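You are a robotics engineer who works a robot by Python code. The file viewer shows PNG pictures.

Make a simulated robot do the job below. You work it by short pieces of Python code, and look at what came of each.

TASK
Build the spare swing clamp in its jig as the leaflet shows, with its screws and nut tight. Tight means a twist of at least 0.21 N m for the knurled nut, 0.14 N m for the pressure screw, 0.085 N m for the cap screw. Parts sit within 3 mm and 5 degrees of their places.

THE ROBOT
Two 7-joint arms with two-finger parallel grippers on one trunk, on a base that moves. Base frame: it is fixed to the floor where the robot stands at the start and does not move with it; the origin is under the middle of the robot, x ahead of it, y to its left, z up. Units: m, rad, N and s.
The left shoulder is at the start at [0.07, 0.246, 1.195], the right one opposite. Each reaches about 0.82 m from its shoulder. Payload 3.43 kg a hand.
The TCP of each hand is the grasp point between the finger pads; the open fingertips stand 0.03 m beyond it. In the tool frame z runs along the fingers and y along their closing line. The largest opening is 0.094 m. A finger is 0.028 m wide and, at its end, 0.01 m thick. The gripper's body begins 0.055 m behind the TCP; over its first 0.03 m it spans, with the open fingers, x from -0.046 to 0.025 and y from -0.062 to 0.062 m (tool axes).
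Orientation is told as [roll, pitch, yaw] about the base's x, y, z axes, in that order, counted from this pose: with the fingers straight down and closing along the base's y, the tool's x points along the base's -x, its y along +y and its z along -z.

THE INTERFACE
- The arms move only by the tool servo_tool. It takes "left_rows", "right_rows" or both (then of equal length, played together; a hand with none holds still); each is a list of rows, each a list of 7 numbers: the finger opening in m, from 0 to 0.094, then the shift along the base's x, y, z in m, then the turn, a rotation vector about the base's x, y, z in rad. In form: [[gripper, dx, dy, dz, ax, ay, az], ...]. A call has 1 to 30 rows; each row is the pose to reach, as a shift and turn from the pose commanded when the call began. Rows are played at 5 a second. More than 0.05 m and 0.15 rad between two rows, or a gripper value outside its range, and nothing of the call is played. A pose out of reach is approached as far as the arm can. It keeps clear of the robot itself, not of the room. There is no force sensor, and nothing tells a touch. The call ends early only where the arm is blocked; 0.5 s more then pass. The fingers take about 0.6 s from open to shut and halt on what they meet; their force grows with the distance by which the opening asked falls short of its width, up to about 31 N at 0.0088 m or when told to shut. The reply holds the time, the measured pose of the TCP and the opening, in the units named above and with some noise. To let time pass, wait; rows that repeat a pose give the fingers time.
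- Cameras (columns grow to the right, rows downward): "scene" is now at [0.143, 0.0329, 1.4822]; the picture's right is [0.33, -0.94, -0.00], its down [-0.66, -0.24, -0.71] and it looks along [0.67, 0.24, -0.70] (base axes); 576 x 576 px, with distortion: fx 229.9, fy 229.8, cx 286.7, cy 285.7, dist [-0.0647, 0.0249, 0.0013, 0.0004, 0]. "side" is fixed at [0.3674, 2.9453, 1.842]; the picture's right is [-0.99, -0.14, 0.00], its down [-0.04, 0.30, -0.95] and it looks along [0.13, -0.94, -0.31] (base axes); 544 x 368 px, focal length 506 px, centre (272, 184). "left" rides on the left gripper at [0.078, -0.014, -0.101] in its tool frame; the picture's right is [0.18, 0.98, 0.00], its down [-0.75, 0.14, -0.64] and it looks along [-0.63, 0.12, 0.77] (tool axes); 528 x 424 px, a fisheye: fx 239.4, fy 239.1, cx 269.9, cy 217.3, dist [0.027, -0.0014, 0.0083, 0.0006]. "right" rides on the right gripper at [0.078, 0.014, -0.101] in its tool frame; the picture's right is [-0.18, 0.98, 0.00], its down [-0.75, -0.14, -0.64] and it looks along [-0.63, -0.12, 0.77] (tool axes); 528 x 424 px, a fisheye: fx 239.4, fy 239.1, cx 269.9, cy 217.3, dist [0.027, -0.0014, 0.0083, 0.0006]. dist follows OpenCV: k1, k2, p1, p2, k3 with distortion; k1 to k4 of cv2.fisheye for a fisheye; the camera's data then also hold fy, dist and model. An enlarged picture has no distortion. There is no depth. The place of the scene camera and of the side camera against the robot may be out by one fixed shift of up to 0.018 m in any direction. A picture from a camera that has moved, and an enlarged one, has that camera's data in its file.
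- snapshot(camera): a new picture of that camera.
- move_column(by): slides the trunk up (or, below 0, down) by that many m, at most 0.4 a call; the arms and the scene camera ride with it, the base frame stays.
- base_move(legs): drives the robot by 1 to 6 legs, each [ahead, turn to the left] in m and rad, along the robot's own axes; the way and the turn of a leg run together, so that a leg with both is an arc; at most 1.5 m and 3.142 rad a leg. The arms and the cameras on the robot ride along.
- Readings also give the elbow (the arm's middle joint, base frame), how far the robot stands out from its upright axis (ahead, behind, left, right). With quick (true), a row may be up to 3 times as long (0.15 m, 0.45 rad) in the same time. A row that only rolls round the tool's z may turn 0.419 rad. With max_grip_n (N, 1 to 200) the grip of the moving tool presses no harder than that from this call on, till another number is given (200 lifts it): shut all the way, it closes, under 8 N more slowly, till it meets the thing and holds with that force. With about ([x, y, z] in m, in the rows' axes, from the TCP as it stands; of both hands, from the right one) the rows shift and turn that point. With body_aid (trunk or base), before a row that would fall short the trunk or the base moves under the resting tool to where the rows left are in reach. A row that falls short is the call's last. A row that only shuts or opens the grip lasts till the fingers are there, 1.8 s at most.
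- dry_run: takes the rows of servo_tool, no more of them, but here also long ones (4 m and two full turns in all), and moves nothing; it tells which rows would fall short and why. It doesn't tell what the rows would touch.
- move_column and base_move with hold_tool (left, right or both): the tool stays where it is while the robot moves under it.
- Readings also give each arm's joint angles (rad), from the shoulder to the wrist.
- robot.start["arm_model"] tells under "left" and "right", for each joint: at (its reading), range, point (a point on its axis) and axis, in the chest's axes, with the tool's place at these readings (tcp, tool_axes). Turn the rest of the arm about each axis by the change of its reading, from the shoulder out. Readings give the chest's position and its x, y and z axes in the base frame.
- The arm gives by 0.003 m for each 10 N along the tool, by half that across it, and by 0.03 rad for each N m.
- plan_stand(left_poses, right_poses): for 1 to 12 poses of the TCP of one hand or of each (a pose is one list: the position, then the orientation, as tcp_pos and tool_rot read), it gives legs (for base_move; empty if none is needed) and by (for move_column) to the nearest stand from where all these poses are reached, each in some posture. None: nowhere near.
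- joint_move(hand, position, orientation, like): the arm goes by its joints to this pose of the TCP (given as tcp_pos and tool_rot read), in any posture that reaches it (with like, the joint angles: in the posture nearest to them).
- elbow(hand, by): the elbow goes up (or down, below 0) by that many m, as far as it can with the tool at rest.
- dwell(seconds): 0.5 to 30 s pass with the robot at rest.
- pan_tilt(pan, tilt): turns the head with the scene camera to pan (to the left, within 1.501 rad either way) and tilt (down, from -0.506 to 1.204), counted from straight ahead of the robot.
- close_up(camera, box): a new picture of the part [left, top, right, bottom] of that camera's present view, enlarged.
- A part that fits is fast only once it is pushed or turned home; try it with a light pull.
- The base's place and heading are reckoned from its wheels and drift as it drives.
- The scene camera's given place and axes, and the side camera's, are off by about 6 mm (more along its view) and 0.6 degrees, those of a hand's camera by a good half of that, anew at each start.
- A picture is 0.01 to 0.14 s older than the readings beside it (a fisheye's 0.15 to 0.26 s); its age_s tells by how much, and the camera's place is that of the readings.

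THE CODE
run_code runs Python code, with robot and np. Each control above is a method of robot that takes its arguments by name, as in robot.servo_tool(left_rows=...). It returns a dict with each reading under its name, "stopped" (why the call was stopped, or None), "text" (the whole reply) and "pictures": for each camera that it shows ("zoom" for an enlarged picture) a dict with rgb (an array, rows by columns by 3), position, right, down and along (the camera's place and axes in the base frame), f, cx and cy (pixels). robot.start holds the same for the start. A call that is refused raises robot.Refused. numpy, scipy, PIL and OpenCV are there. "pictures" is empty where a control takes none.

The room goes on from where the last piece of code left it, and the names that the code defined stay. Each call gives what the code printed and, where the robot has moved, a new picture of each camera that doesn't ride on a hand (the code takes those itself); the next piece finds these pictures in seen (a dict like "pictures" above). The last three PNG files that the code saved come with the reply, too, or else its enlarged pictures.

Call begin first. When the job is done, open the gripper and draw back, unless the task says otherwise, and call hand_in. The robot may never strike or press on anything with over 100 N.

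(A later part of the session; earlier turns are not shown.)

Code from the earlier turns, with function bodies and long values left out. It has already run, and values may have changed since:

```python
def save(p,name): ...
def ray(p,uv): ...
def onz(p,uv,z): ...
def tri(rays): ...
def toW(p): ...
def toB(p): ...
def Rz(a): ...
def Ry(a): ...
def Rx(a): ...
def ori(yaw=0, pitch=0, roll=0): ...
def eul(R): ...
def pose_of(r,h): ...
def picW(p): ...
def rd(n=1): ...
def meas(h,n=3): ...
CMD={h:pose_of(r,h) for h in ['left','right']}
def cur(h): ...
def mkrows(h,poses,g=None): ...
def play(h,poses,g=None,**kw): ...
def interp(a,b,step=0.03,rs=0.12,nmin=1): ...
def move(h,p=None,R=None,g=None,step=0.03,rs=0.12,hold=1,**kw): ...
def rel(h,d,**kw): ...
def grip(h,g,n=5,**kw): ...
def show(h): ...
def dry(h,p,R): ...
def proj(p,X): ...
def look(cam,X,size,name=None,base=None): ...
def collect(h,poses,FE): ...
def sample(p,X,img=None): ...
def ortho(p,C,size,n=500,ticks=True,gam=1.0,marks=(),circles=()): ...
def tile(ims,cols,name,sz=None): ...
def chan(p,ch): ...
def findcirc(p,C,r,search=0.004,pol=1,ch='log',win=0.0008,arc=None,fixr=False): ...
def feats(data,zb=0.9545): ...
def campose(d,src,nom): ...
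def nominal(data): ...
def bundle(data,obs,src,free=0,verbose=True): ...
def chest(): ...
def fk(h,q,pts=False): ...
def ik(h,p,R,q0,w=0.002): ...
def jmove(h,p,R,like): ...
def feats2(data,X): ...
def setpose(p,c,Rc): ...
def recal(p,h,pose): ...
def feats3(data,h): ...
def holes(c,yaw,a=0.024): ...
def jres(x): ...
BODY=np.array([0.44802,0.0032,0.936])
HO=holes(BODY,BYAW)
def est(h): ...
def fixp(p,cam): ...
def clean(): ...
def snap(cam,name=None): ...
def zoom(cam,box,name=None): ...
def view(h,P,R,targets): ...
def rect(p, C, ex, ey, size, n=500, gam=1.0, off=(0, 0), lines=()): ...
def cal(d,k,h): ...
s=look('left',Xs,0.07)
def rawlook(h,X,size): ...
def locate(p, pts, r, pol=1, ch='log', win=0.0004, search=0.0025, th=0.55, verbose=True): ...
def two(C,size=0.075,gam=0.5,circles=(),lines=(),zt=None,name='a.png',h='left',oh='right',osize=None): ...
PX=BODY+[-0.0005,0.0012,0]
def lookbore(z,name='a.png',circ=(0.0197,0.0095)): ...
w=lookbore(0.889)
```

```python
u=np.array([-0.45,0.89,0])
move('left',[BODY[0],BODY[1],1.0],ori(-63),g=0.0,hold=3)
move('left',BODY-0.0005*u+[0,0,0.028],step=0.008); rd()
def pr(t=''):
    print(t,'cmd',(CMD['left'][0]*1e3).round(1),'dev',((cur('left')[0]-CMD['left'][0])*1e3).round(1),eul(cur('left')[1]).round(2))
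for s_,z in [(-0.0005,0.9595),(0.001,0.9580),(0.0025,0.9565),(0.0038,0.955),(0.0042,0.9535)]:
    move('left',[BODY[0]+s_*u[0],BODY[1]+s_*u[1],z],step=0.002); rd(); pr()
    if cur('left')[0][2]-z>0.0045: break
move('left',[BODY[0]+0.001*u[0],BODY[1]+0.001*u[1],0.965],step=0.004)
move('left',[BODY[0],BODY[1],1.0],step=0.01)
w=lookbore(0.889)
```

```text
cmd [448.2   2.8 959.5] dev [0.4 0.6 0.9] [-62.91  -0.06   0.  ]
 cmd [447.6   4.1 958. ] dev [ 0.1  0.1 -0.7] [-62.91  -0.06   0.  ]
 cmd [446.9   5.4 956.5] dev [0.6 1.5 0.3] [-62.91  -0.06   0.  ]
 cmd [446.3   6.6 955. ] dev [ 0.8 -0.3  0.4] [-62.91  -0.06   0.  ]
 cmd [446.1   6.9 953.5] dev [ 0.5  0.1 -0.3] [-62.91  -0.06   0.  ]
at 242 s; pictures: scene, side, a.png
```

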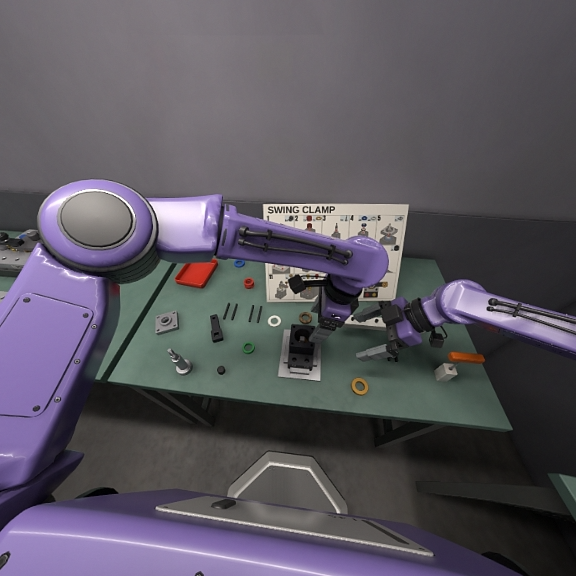

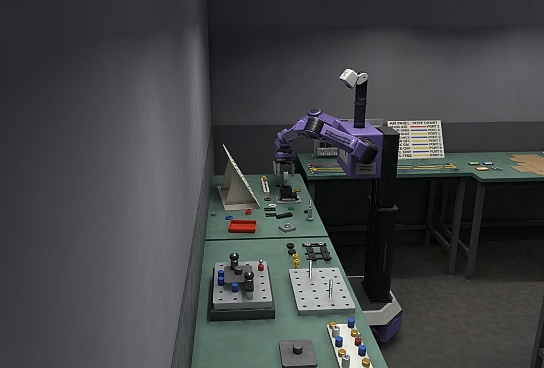

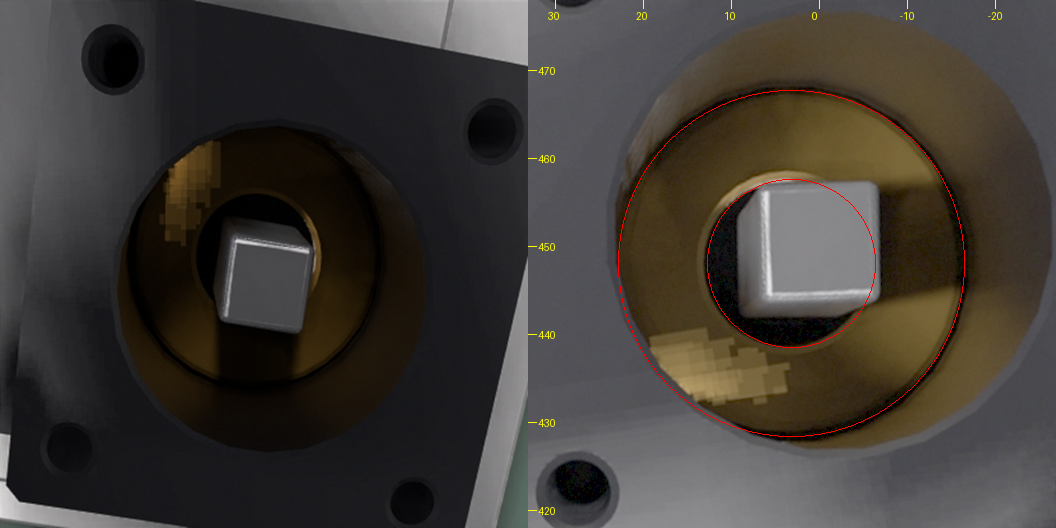

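```python
move('left',[0.48,0.1,1.06],ori(-90),g=0.05)
move('left',[0.62,0.225,1.02])
move('left',[0.657,0.2035,0.945],step=0.02); rd(); show('left')
s2=look('left',[0.657,0.2025,0.88],0.07)
def tricirc(ps,C,r,search=0.005,**kw):
    C=np.array(C,float)
    for it in range(3):
        fs=[findcirc(p,C,r,search,**kw) for p in ps]
        C,e=tri([ray(p,f['uv']) for p,f in zip(ps,fs)]); search=0.002
    print('tri',(C*1e3).round(2),np.round(np.array(e)*1e3,2),[(round(f['r']*1e3,2),round(f['inl'],2)) for f in fs]); return C
SP=tricirc([s,s2],[0.657,0.2025,0.885],0.0108,pol=1,ch='log')
tile([ortho(s,SP,0.06,circles=[(SP,0.0108),(SP,0.0166)]),ortho(s2,SP,0.06,circles=[(SP,0.0108),(SP,0.0166)])],2,'a.png')
```

```text
left at [0.6555 0.2036 0.9441] ypr [-89.9   -0.06   0.06] open 0.0499 | meas-cmd mm [-1.5  0.1 -0.9] q [1.66, 0.321, 1.124, 0.845, -0.754, -1.573, -0.66]
tri [662.53 201.28 879.36] [0.3 0.3] [(np.float64(10.97), 1.0), (np.float64(11.02), 0.88)]
at 247 s; pictures: scene, side, a.png
```

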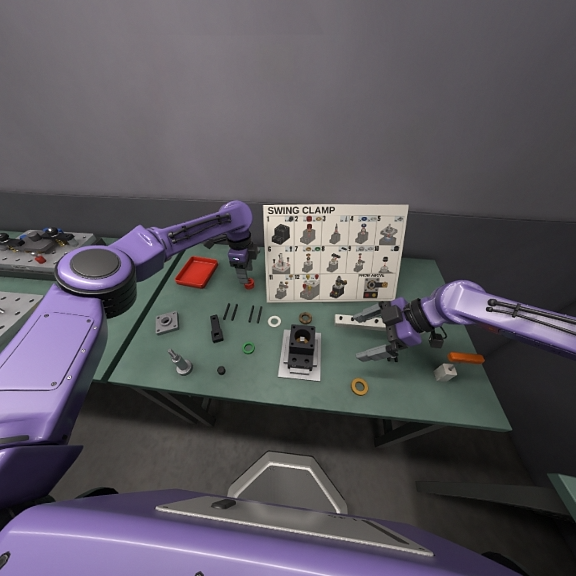

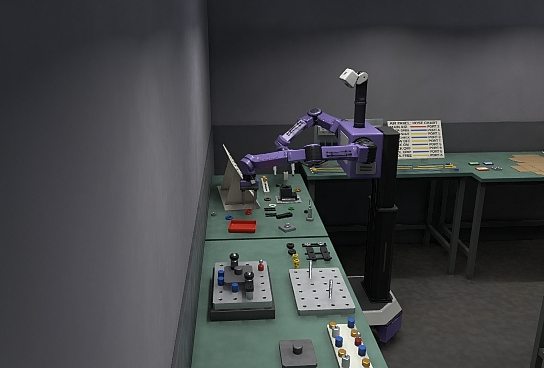

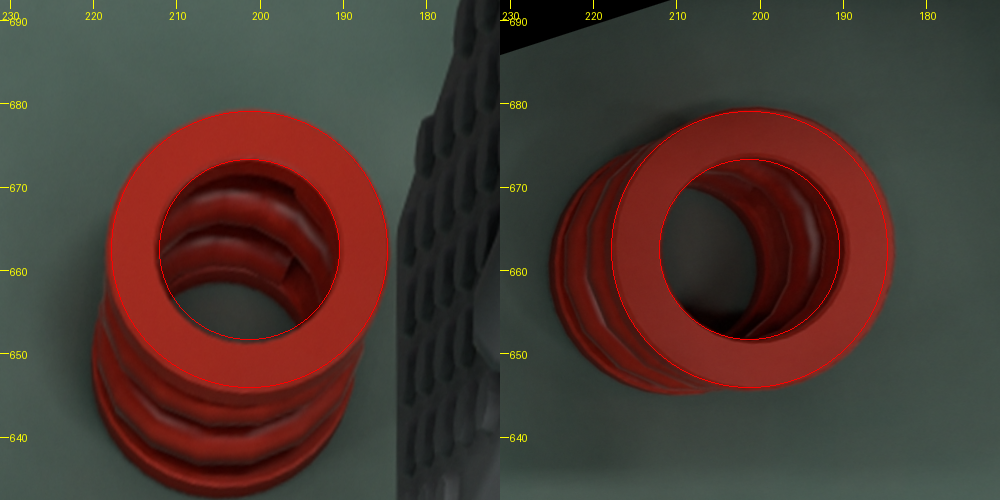

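```python
move('left',[0.6627,0.2010,0.92],step=0.01,g=0.046)
move('left',[0.6627,0.2010,0.9055],step=0.005); rd(); pr()
grip('left',0.0,n=8,max_grip_n=15); show('left')
rel('left',[0,0,0.02],step=0.005); rd()
def inhand(h,zt,r,size=0.06,name=None,**kw):
    p,R=est(h); C=p+R@[0,0,zt]; w=look(h,C,size); f=findcirc(w,C,r,0.003,**kw)
    v=R.T@(f['C']-p); print('in hand',(v*1e3).round(2),'r',round(f['r']*1e3,2),'inl',round(f['inl'],2))
    im=ortho(w,C,size,528,circles=[(f['C'],f['r'])],gam=0.7,marks=[p])
    if name: tile([w,im],2,name)
    return v
v=inhand('left',0.0255,0.011,name='a.png',pol=1)
rel('left',[-0.03,0.02,0.1],step=0.02)
move('left',[0.52,0.15,1.03],step=0.02)
move('left',[BODY[0],BODY[1],1.02],step=0.02)
move('left',[BODY[0],BODY[1],0.987],step=0.008); rd()
w,o=two(BODY+[0,0,0.01],zt=0.936,circles=[(x,0.00388) for x in HO]+[(BODY,0.021)],lines=[('u',0),('v',-0.01)],name='b.png')
```

```text
cmd [662.7 201.  905.5] dev [-0.2 -0.5 -0.6] [-89.9   -0.06   0.06]
left at [0.6621 0.2012 0.9068] ypr [-89.9   -0.06   0.06] open 0.033 | meas-cmd mm [-0.6  0.2  1.3] q [1.583, 0.258, 1.121, 0.726, -0.77, -1.532, -0.723]
in hand [ 0.03 -0.25 25.5 ] r 11.13 inl 0.59
at 262 s; pictures: scene, side, a.png, b.png
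```

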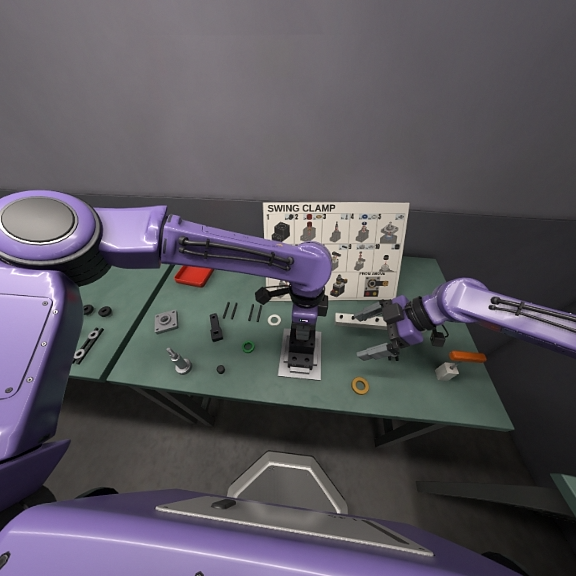

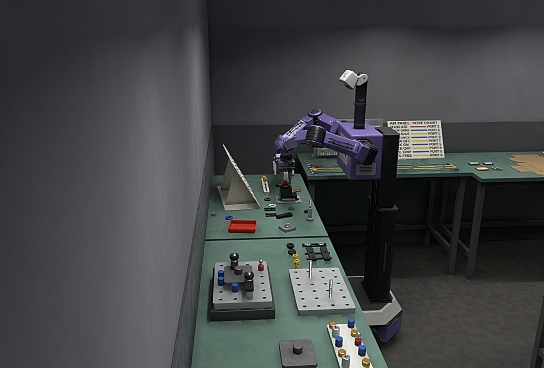

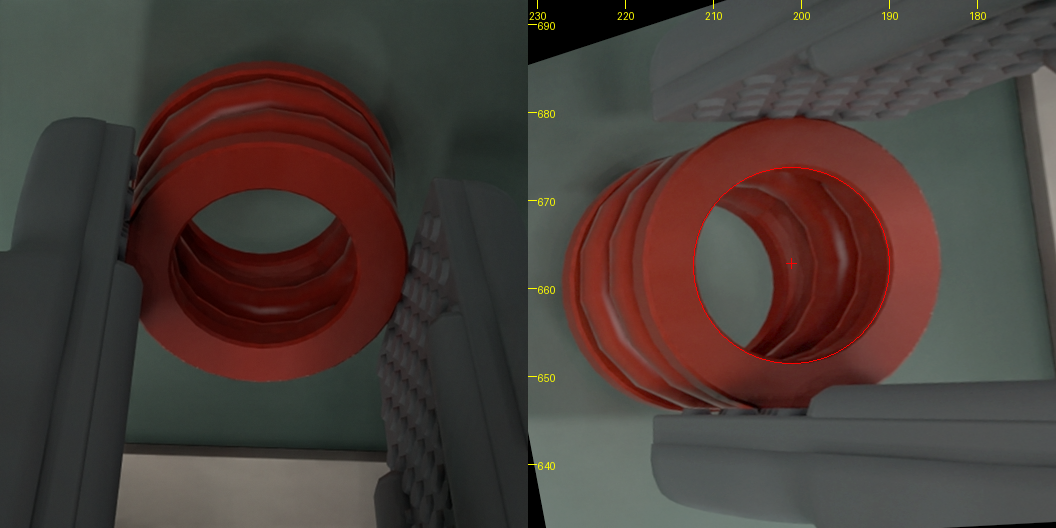

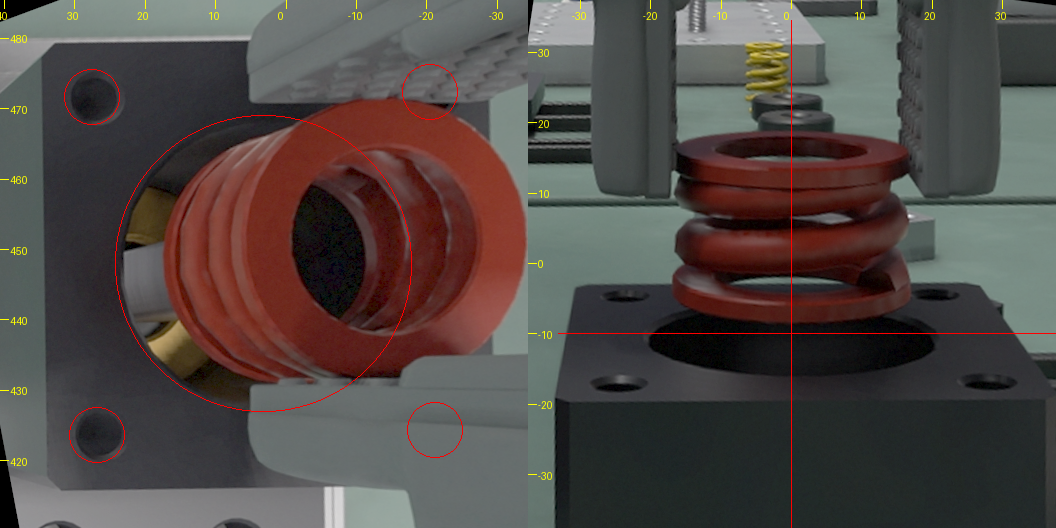

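```python
move('left',[BODY[0],BODY[1],0.9662],step=0.004); rd(); pr()
grip('left',0.046,n=5); rd()
rel('left',[0,0,0.04],step=0.015)
w=lookbore(0.909,circ=(0.017,0.011))
```

```text
cmd [448.    3.2 966.2] dev [-0.4  0.1 -0.3] [-89.9   -0.06   0.06]
at 269 s; pictures: scene, side, a.png
```

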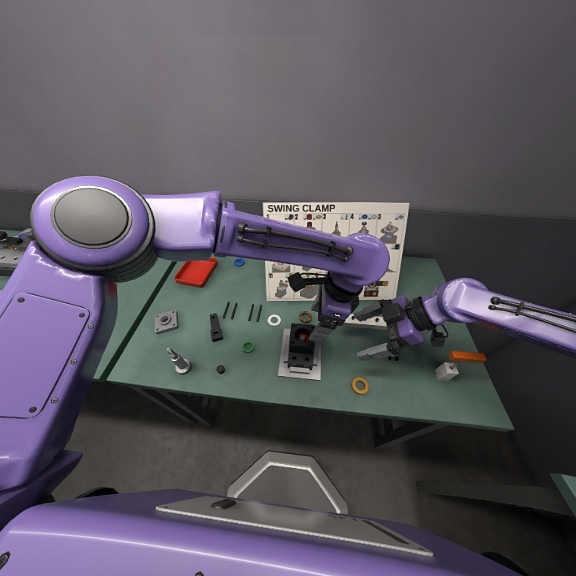

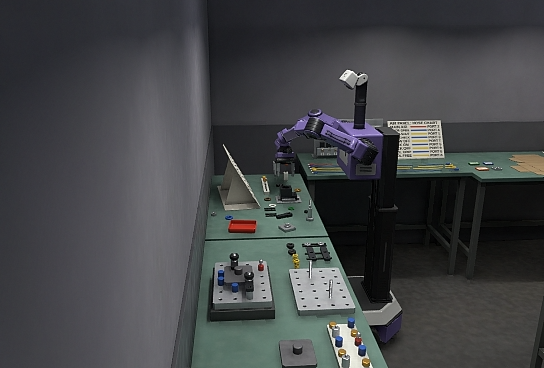

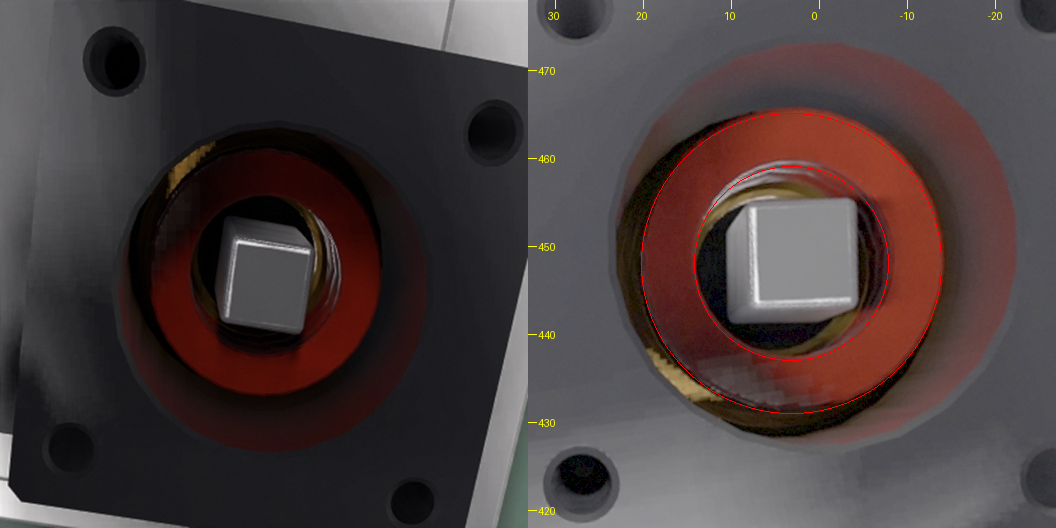

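```python
move('left',[0.44,0.1,1.08],ori(-60),g=0.07)
PI=np.array([0.353,0.312,0.92])
pa=view('left',[0.353,0.27,1.04],ori(-90,5),[(PI+[0,0,0.02],0.09)])[0]
pb=view('left',[0.40,0.31,1.04],ori(0,5),[(PI+[0,0,0.02],0.09)])[0]
move('left',[0.40,0.25,1.08],ori(-60,-20))
pc=view('left',[0.40,0.36,1.02],ori(-120,-25),[(PI,0.13)])[0]
pr_=look('right',PI,0.15)
tile([pa,pb,pc,pr_],4,'a.png',400)
```

```text
at 283 s; pictures: scene, side, a.png
```

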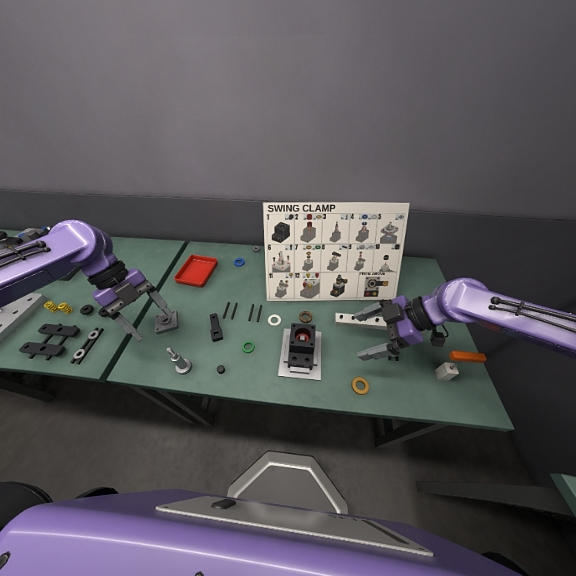

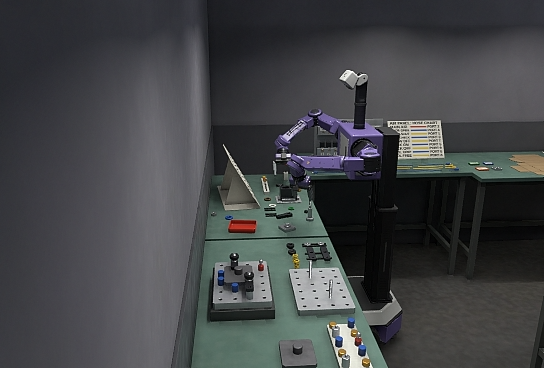

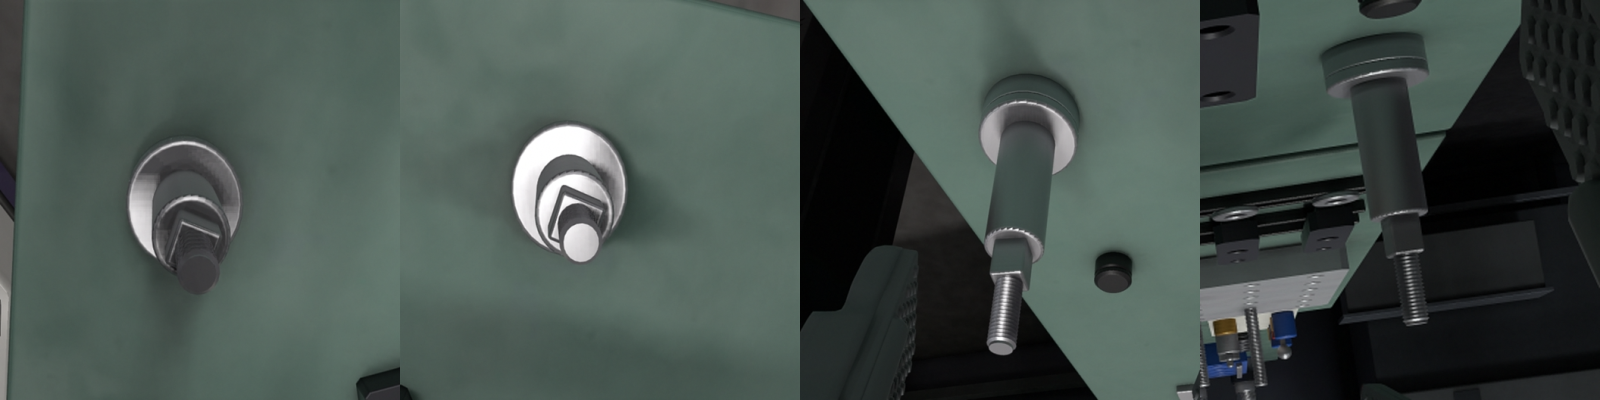

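```python
k=528/400
PT,e=tri([ray(pa,(197*k,274*k)),ray(pb,(180*k,242*k)),ray(pc,(201*k,347*k))]); print(PT,e)
def side(p,C,size,n=528,gam=0.7,lines=()):
    d=np.array(C)-p['position']; d[2]=0; d/=np.linalg.norm(d); return rect(p,C,[d[1],-d[0],0],[0,0,1],size,n,gam=gam,off=(0,C[2]),lines=lines)
C=np.array([PT[0],PT[1],0.918])
tile([side(pr_,C,0.13,700),side(pc,C,0.13,700)],2,'a.png')
tile([ortho(pb,[PT[0],PT[1],z],0.045,500,marks=[PT]) for z in [0.873,0.931,0.945]],3,'b.png')
```

```text
[0.353  0.3063 0.969 ] [0.00046577558037092306, 0.0003655031450792939, 0.00020836491719346918]
at 283 s; pictures: a.png, b.png
```

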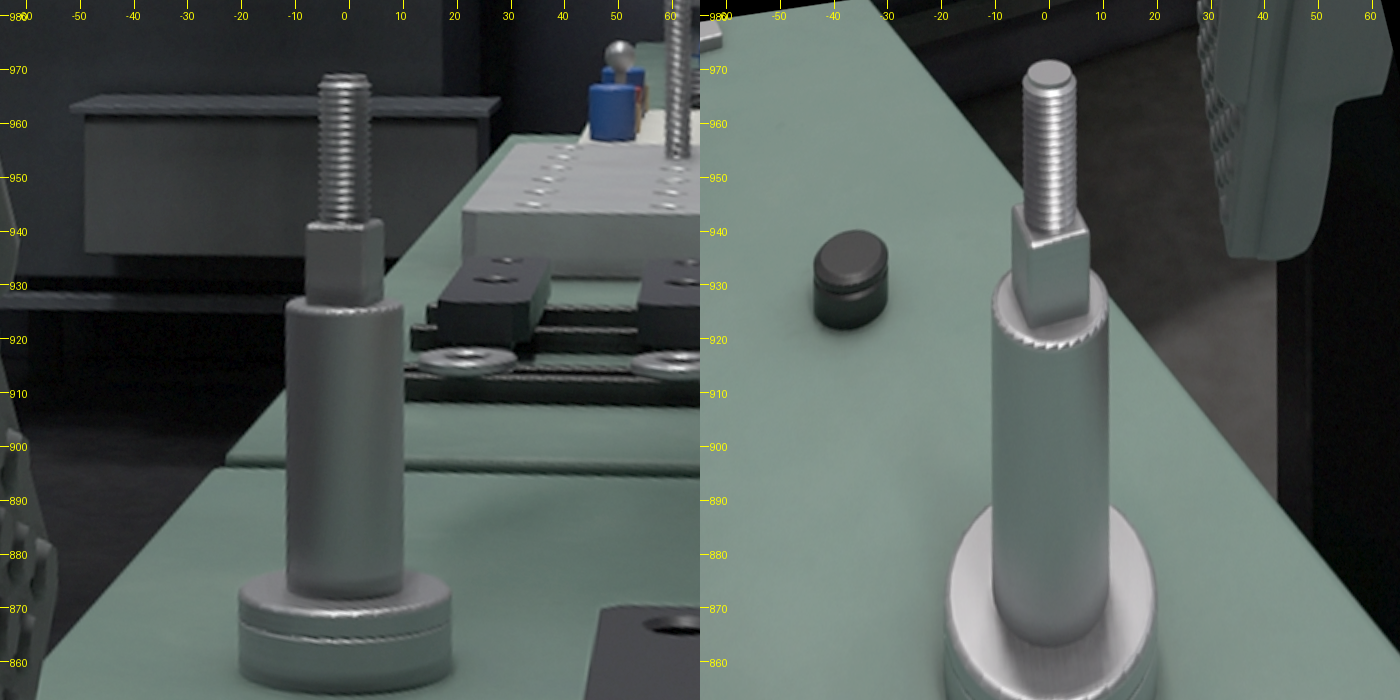

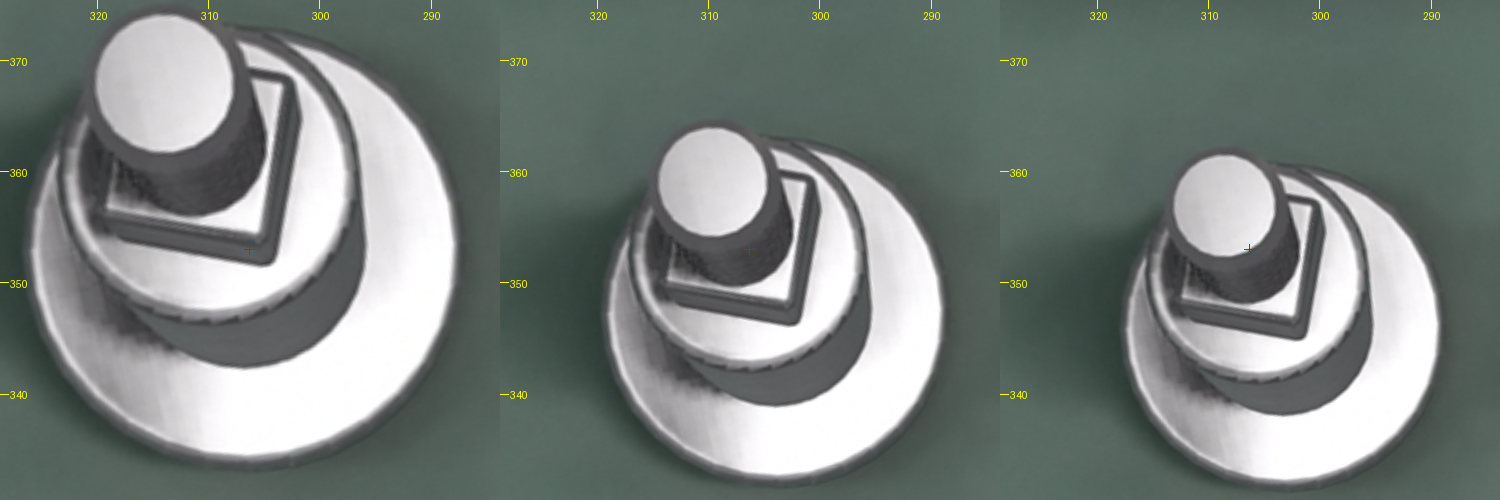

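```python
move('left',[0.37,0.31,1.05],ori(-99.5),g=0.04)
move('left',[0.353,0.3063,1.005],step=0.015); 
move('left',[0.353,0.3063,0.975],step=0.01); rd(); pr()
w=look('left',[0.353,0.3063,0.95],0.07)
tile([w,ortho(w,[0.353,0.3063,0.969],0.04,528,marks=[PT],circles=[(PT,0.004)]),ortho(w,[0.353,0.3063,0.9415],0.04,528,marks=[PT])],3,'a.png')
```

```text
cmd [353.  306.3 975. ] dev [ 1.1 -1.3  0.6] [-99.35   0.06   0.  ]
at 287 s; pictures: scene, side, a.png
```

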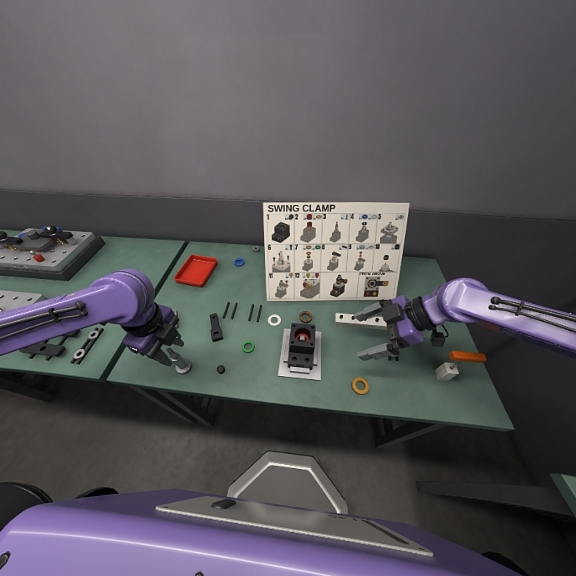

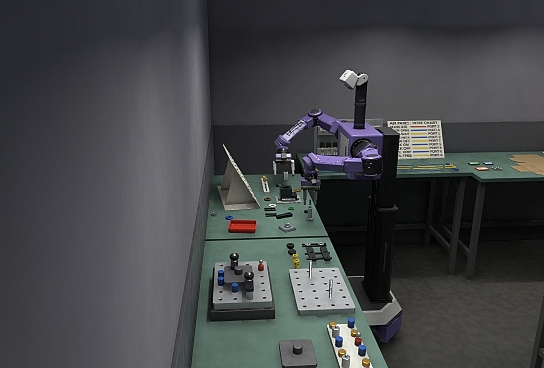

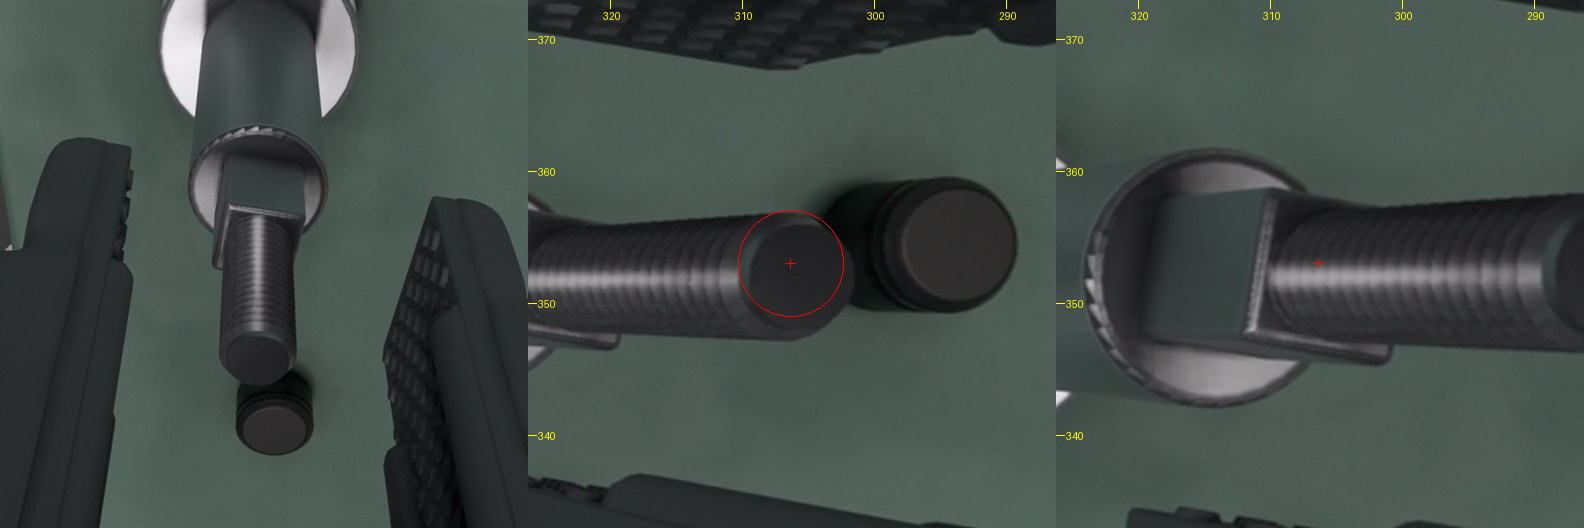

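```python
move('left',[0.3522,0.3057,0.9588],step=0.006,g=0.03); rd(); pr()
grip('left',0.0,n=8,max_grip_n=30); show('left')
rel('left',[0,0,0.02],step=0.005); rel('left',[0,0,0.12],step=0.02)
move('left',[0.43,0.12,1.16],ori(-89.17,-20),step=0.02,rs=0.08); rd(); show('left')
p,R=est('left'); B=p+R@[0,0,0.0988]; print(B)
o=look('right',B,0.09,'a.png')
```

```text
cmd [352.2 305.7 958.8] dev [-0.   0.1  0.2] [-99.35   0.06   0.  ]
left at [0.3524 0.3059 0.9591] ypr [-99.35   0.06   0.  ] open 0.0119 | meas-cmd mm [0.2 0.2 0.3] q [2.412, 1.45, 0.571, 2.368, -1.121, -1.67, -0.37]
left at [0.4306 0.1199 1.1611] ypr [-89.32 -19.82  -0.11] open 0.0119 | meas-cmd mm [ 0.6 -0.1  1.1] q [2.409, 0.822, 1.07, 1.963, -0.387, -1.468, -0.208]
[0.4304 0.0864 1.0673]
at 297 s; pictures: scene, side, a.png
```

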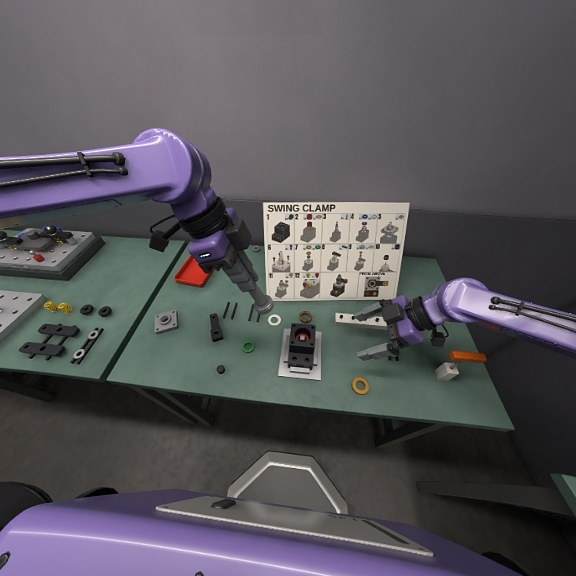

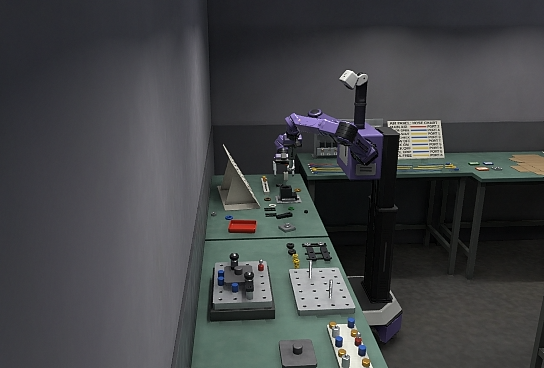

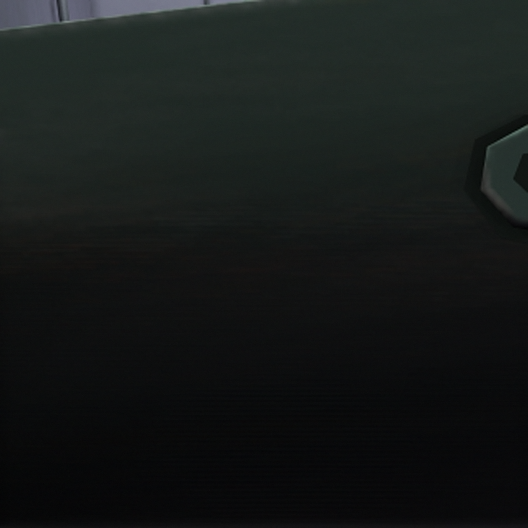

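```python
move('left',[0.44,0.06,1.105],ori(-89.17,-22),step=0.02,rs=0.08); rd()
p,R=est('left'); B=p+R@[0,0,0.0988]; print(B)
o=look('right',B,0.08)
tile([o,rect(o,B,R[:,1],-R[:,0],0.05,528,gam=0.6,lines=[('u',0),('v',0)])],2,'a.png')
```

```text
[0.4407 0.0227 1.0136]
at 299 s; pictures: scene, side, a.png
```

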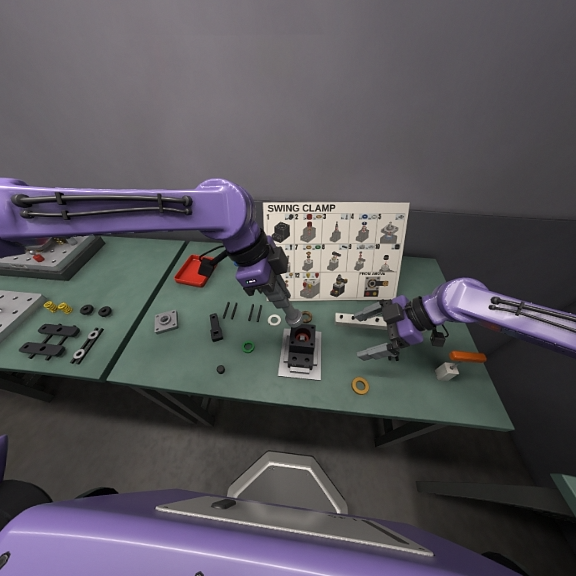

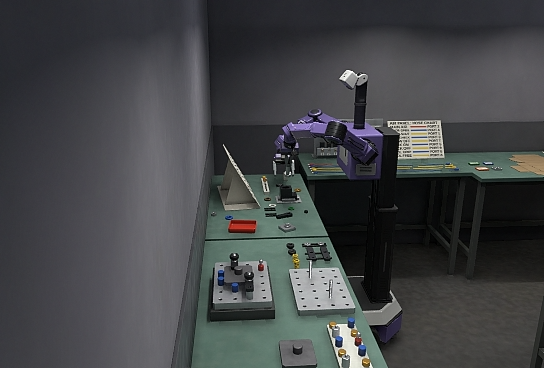

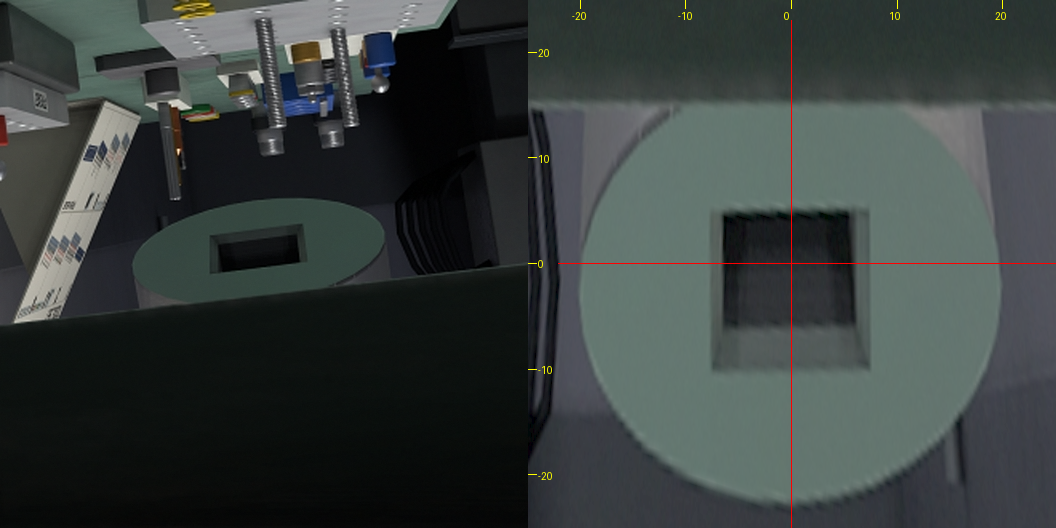

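```python
move('left',[BODY[0],BODY[1],1.075],ori(-89.17),step=0.015,rs=0.06)
move('left',[BODY[0],BODY[1],1.039],step=0.006); rd(); pr()
p,R=est('left')
w,o=two(BODY+[0,0,0.01],zt=0.936,circles=[(x,0.00388) for x in HO]+[(BODY,0.021)],lines=[('u',0),('v',-0.01)],name='a.png')
w2=look('left',p+[0,0,-0.05],0.11)
tile([ortho(w,[p[0],p[1],p[2]-0.0868],0.06,528,circles=[(p,0.0197),(p,0.011)],gam=0.6),ortho(w2,[p[0],p[1],p[2]-0.0318],0.06,528,circles=[(p,0.011)],gam=0.6)],2,'b.png')
```

```text
cmd [ 448.     3.2 1039. ] dev [ 0.   1.7 -0.2] [-89.21  -0.06   0.52]
at 304 s; pictures: scene, side, a.png, b.png
```

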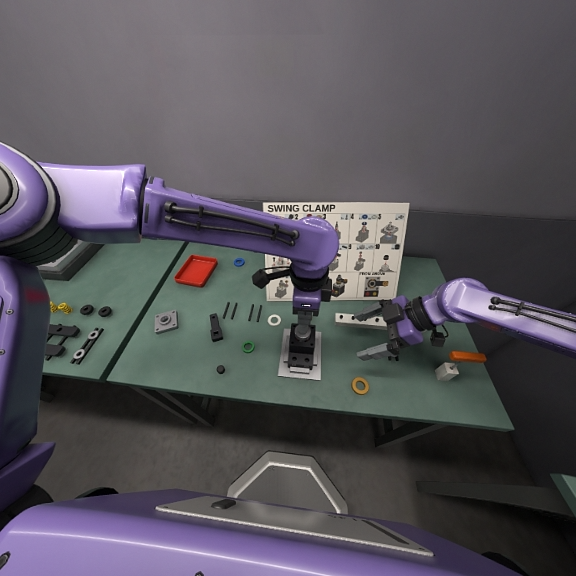

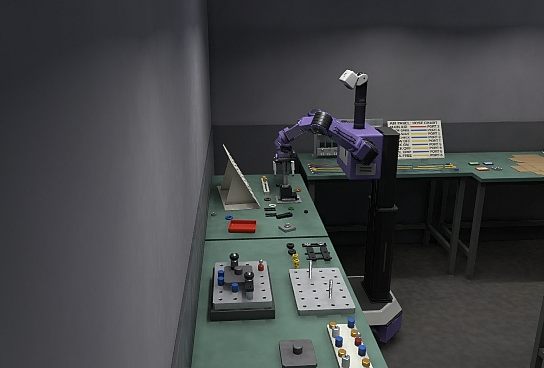

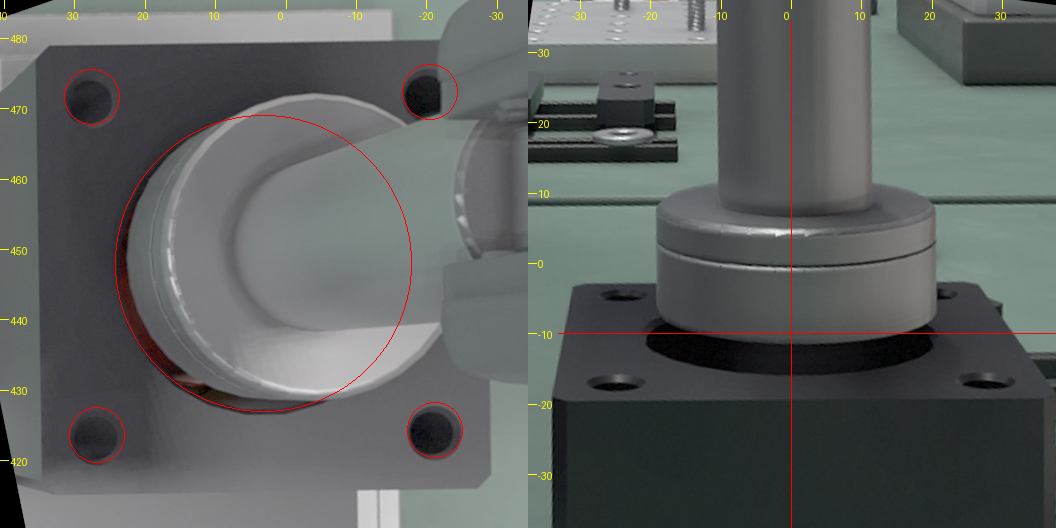

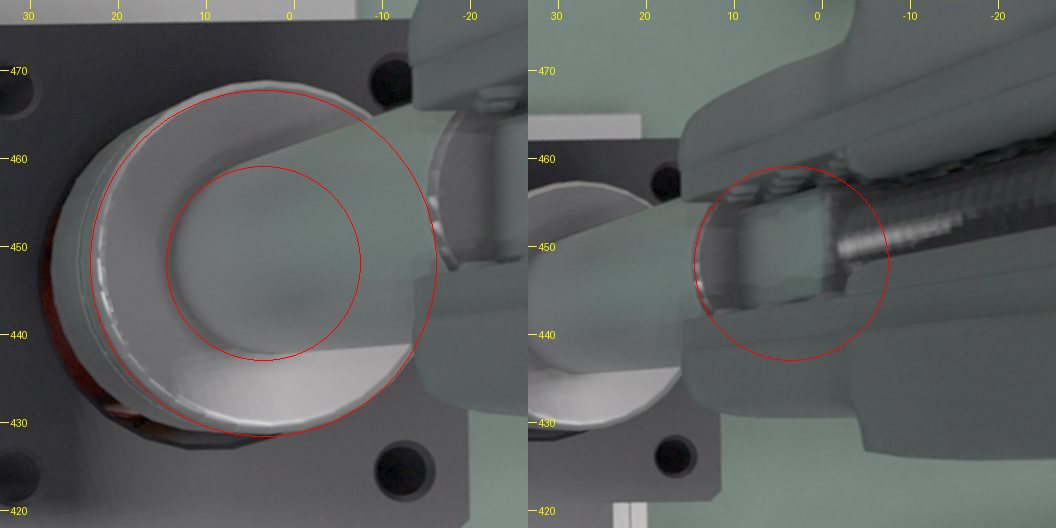

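```python
move('left',[BODY[0]-0.0003,BODY[1]+0.0005,1.037],ori(-89.17,0,-0.5),step=0.006); rd(); pr()
p,R=est('left')
w,o=two(BODY+[0,0,0.01],zt=0.936,circles=[(x,0.00388) for x in HO]+[(BODY,0.021)],lines=[('u',0),('v',-0.01)],name='a.png')
save(ortho(w,[BODY[0],BODY[1],p[2]-0.0868],0.06,528,circles=[(BODY,0.0197),(BODY,0.011)],gam=0.6),'b.png')
```

```text
cmd [ 447.7    3.7 1037. ] dev [ 1.   0.9 -0.5] [-89.32  -0.06  -0.17]
at 305 s; pictures: scene, side, a.png, b.png
```

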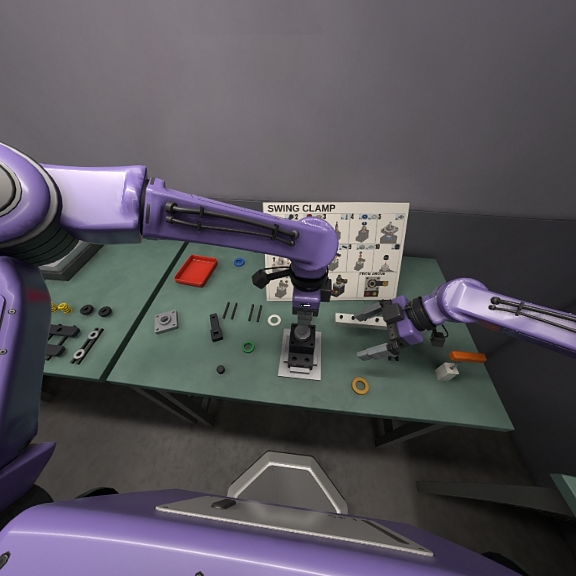

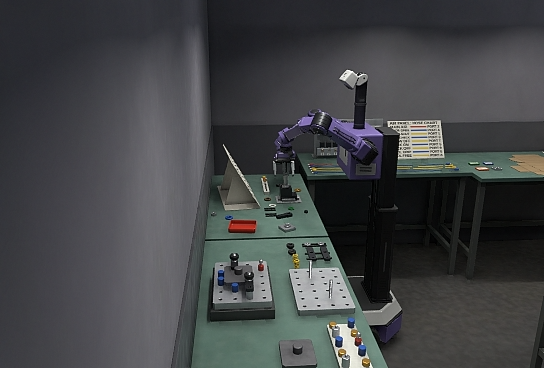

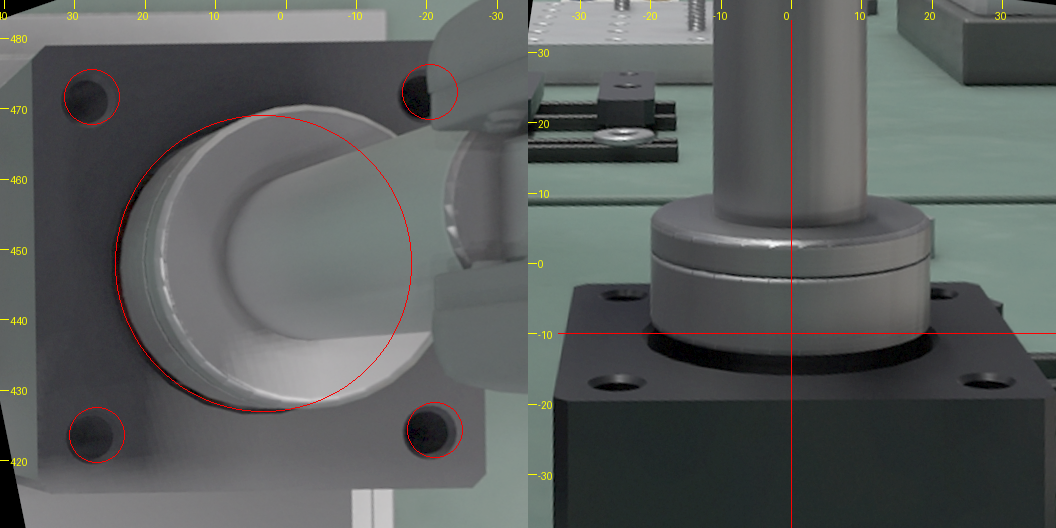

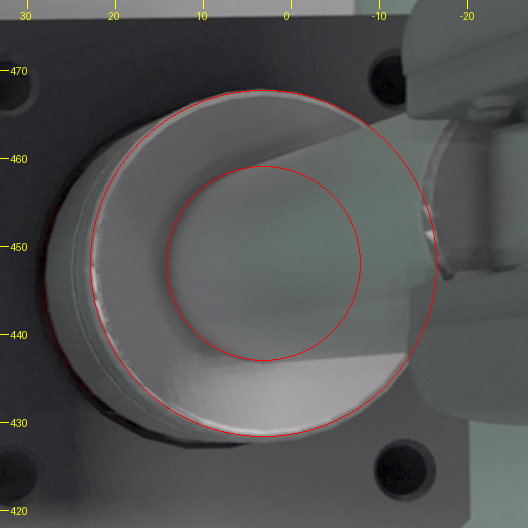

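```python
def descend(h,zs,lim=0.002,step=0.002,xy=None):
    for z in zs:
        P=CMD[h][0].copy(); P[2]=z
        move(h,P,step=step); rd(); d=cur(h)[0]-CMD[h][0]
        print('z %.1f dev'%(z*1e3),(d*1e3).round(1),eul(cur(h)[1]).round(2))
        if d[2]>lim: return False
    return True
ok=descend('left',[1.034,1.031,1.027,1.022,1.019,1.016,1.012,1.009,1.007,1.0055]); print(ok)
w,o=two(BODY+[0,0,0.01],zt=0.936,circles=[(x,0.00388) for x in HO]+[(BODY,0.021)],lines=[('u',0),('v',-0.01)],name='a.png')
```

```text
z 1034.0 dev [-0.1  0.1  0. ] [-89.32  -0.06  -0.17]
z 1031.0 dev [-0.1  0.6  1.5] [-89.32  -0.06  -0.17]
z 1027.0 dev [ 0.7  0.3 -0.8] [-89.21   0.23  -0.34]
z 1022.0 dev [ 0.9 -1.2  0.7] [-89.21   0.23  -0.46]
z 1019.0 dev [ 0.8 -0.5  0.7] [-89.21   0.11  -0.34]
z 1016.0 dev [ 0.5 -0.1  0.3] [-89.15  -0.06  -0.23]
z 1012.0 dev [ 0.3 -0.6  1.5] [-89.15  -0.06  -0.23]
z 1009.0 dev [ 0.1 -0.7  4.2] [-89.15   0.06  -0.17]
False
at 316 s; pictures: scene, side, a.png
```

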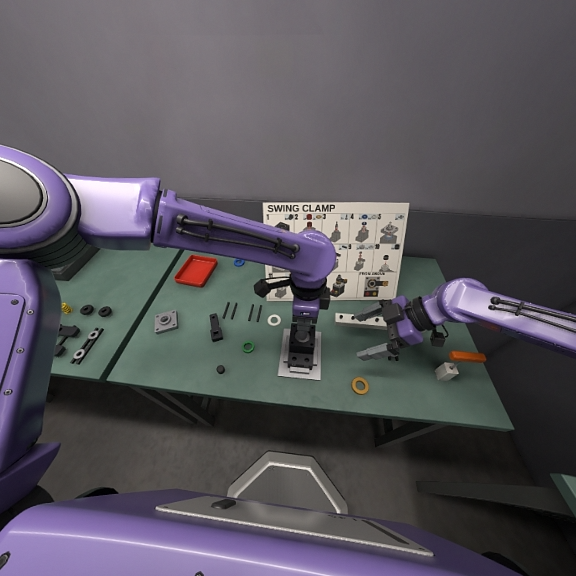

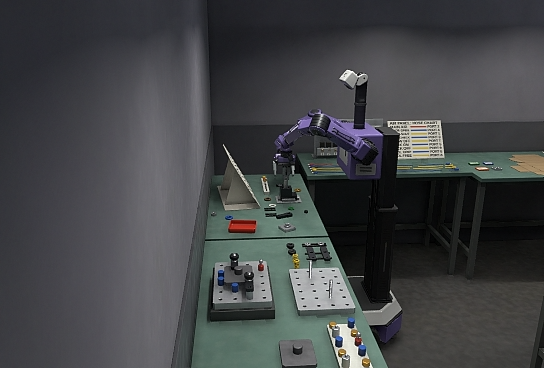

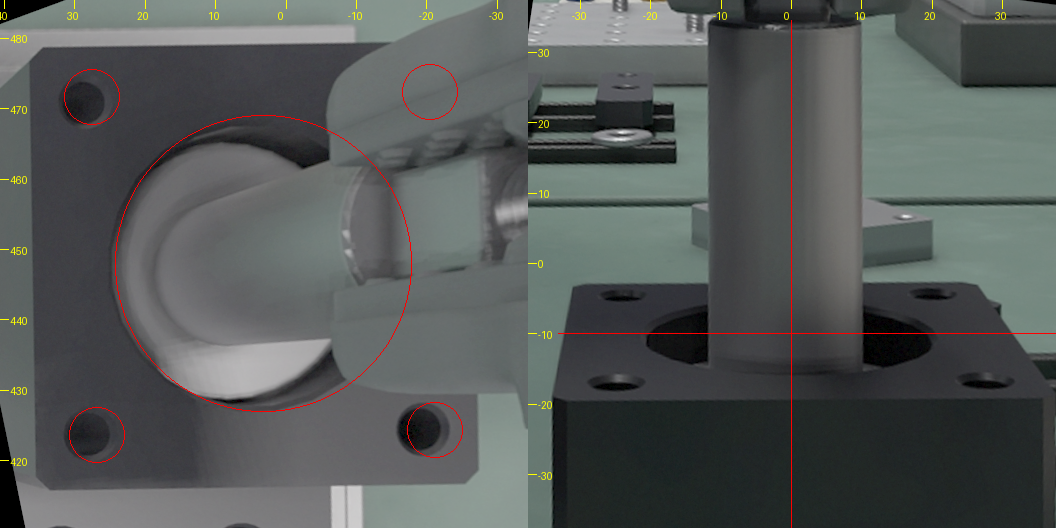

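```python
move('left',[BODY[0],BODY[1],1.0125],ori(-89.17,0,-0.2)); 
grip('left',0.035,n=5); rel('left',[0,0,0.06],step=0.015); rd()
o=look('right',BODY+[0,0,0.04],0.12)
w=look('left',BODY+[0,0,0.04],0.12)
tile([w,rect(o,[BODY[0],BODY[1],0.98],[1,0,0],[0,0,1],0.11,528,gam=0.7,off=(0,0.98),lines=[('u',0),('v',0.936)])],2,'a.png')
import glob; fs=sorted(glob.glob('*_zoom.png')); print(len(fs))
```

```text
0
at 320 s; pictures: scene, side, a.png
```

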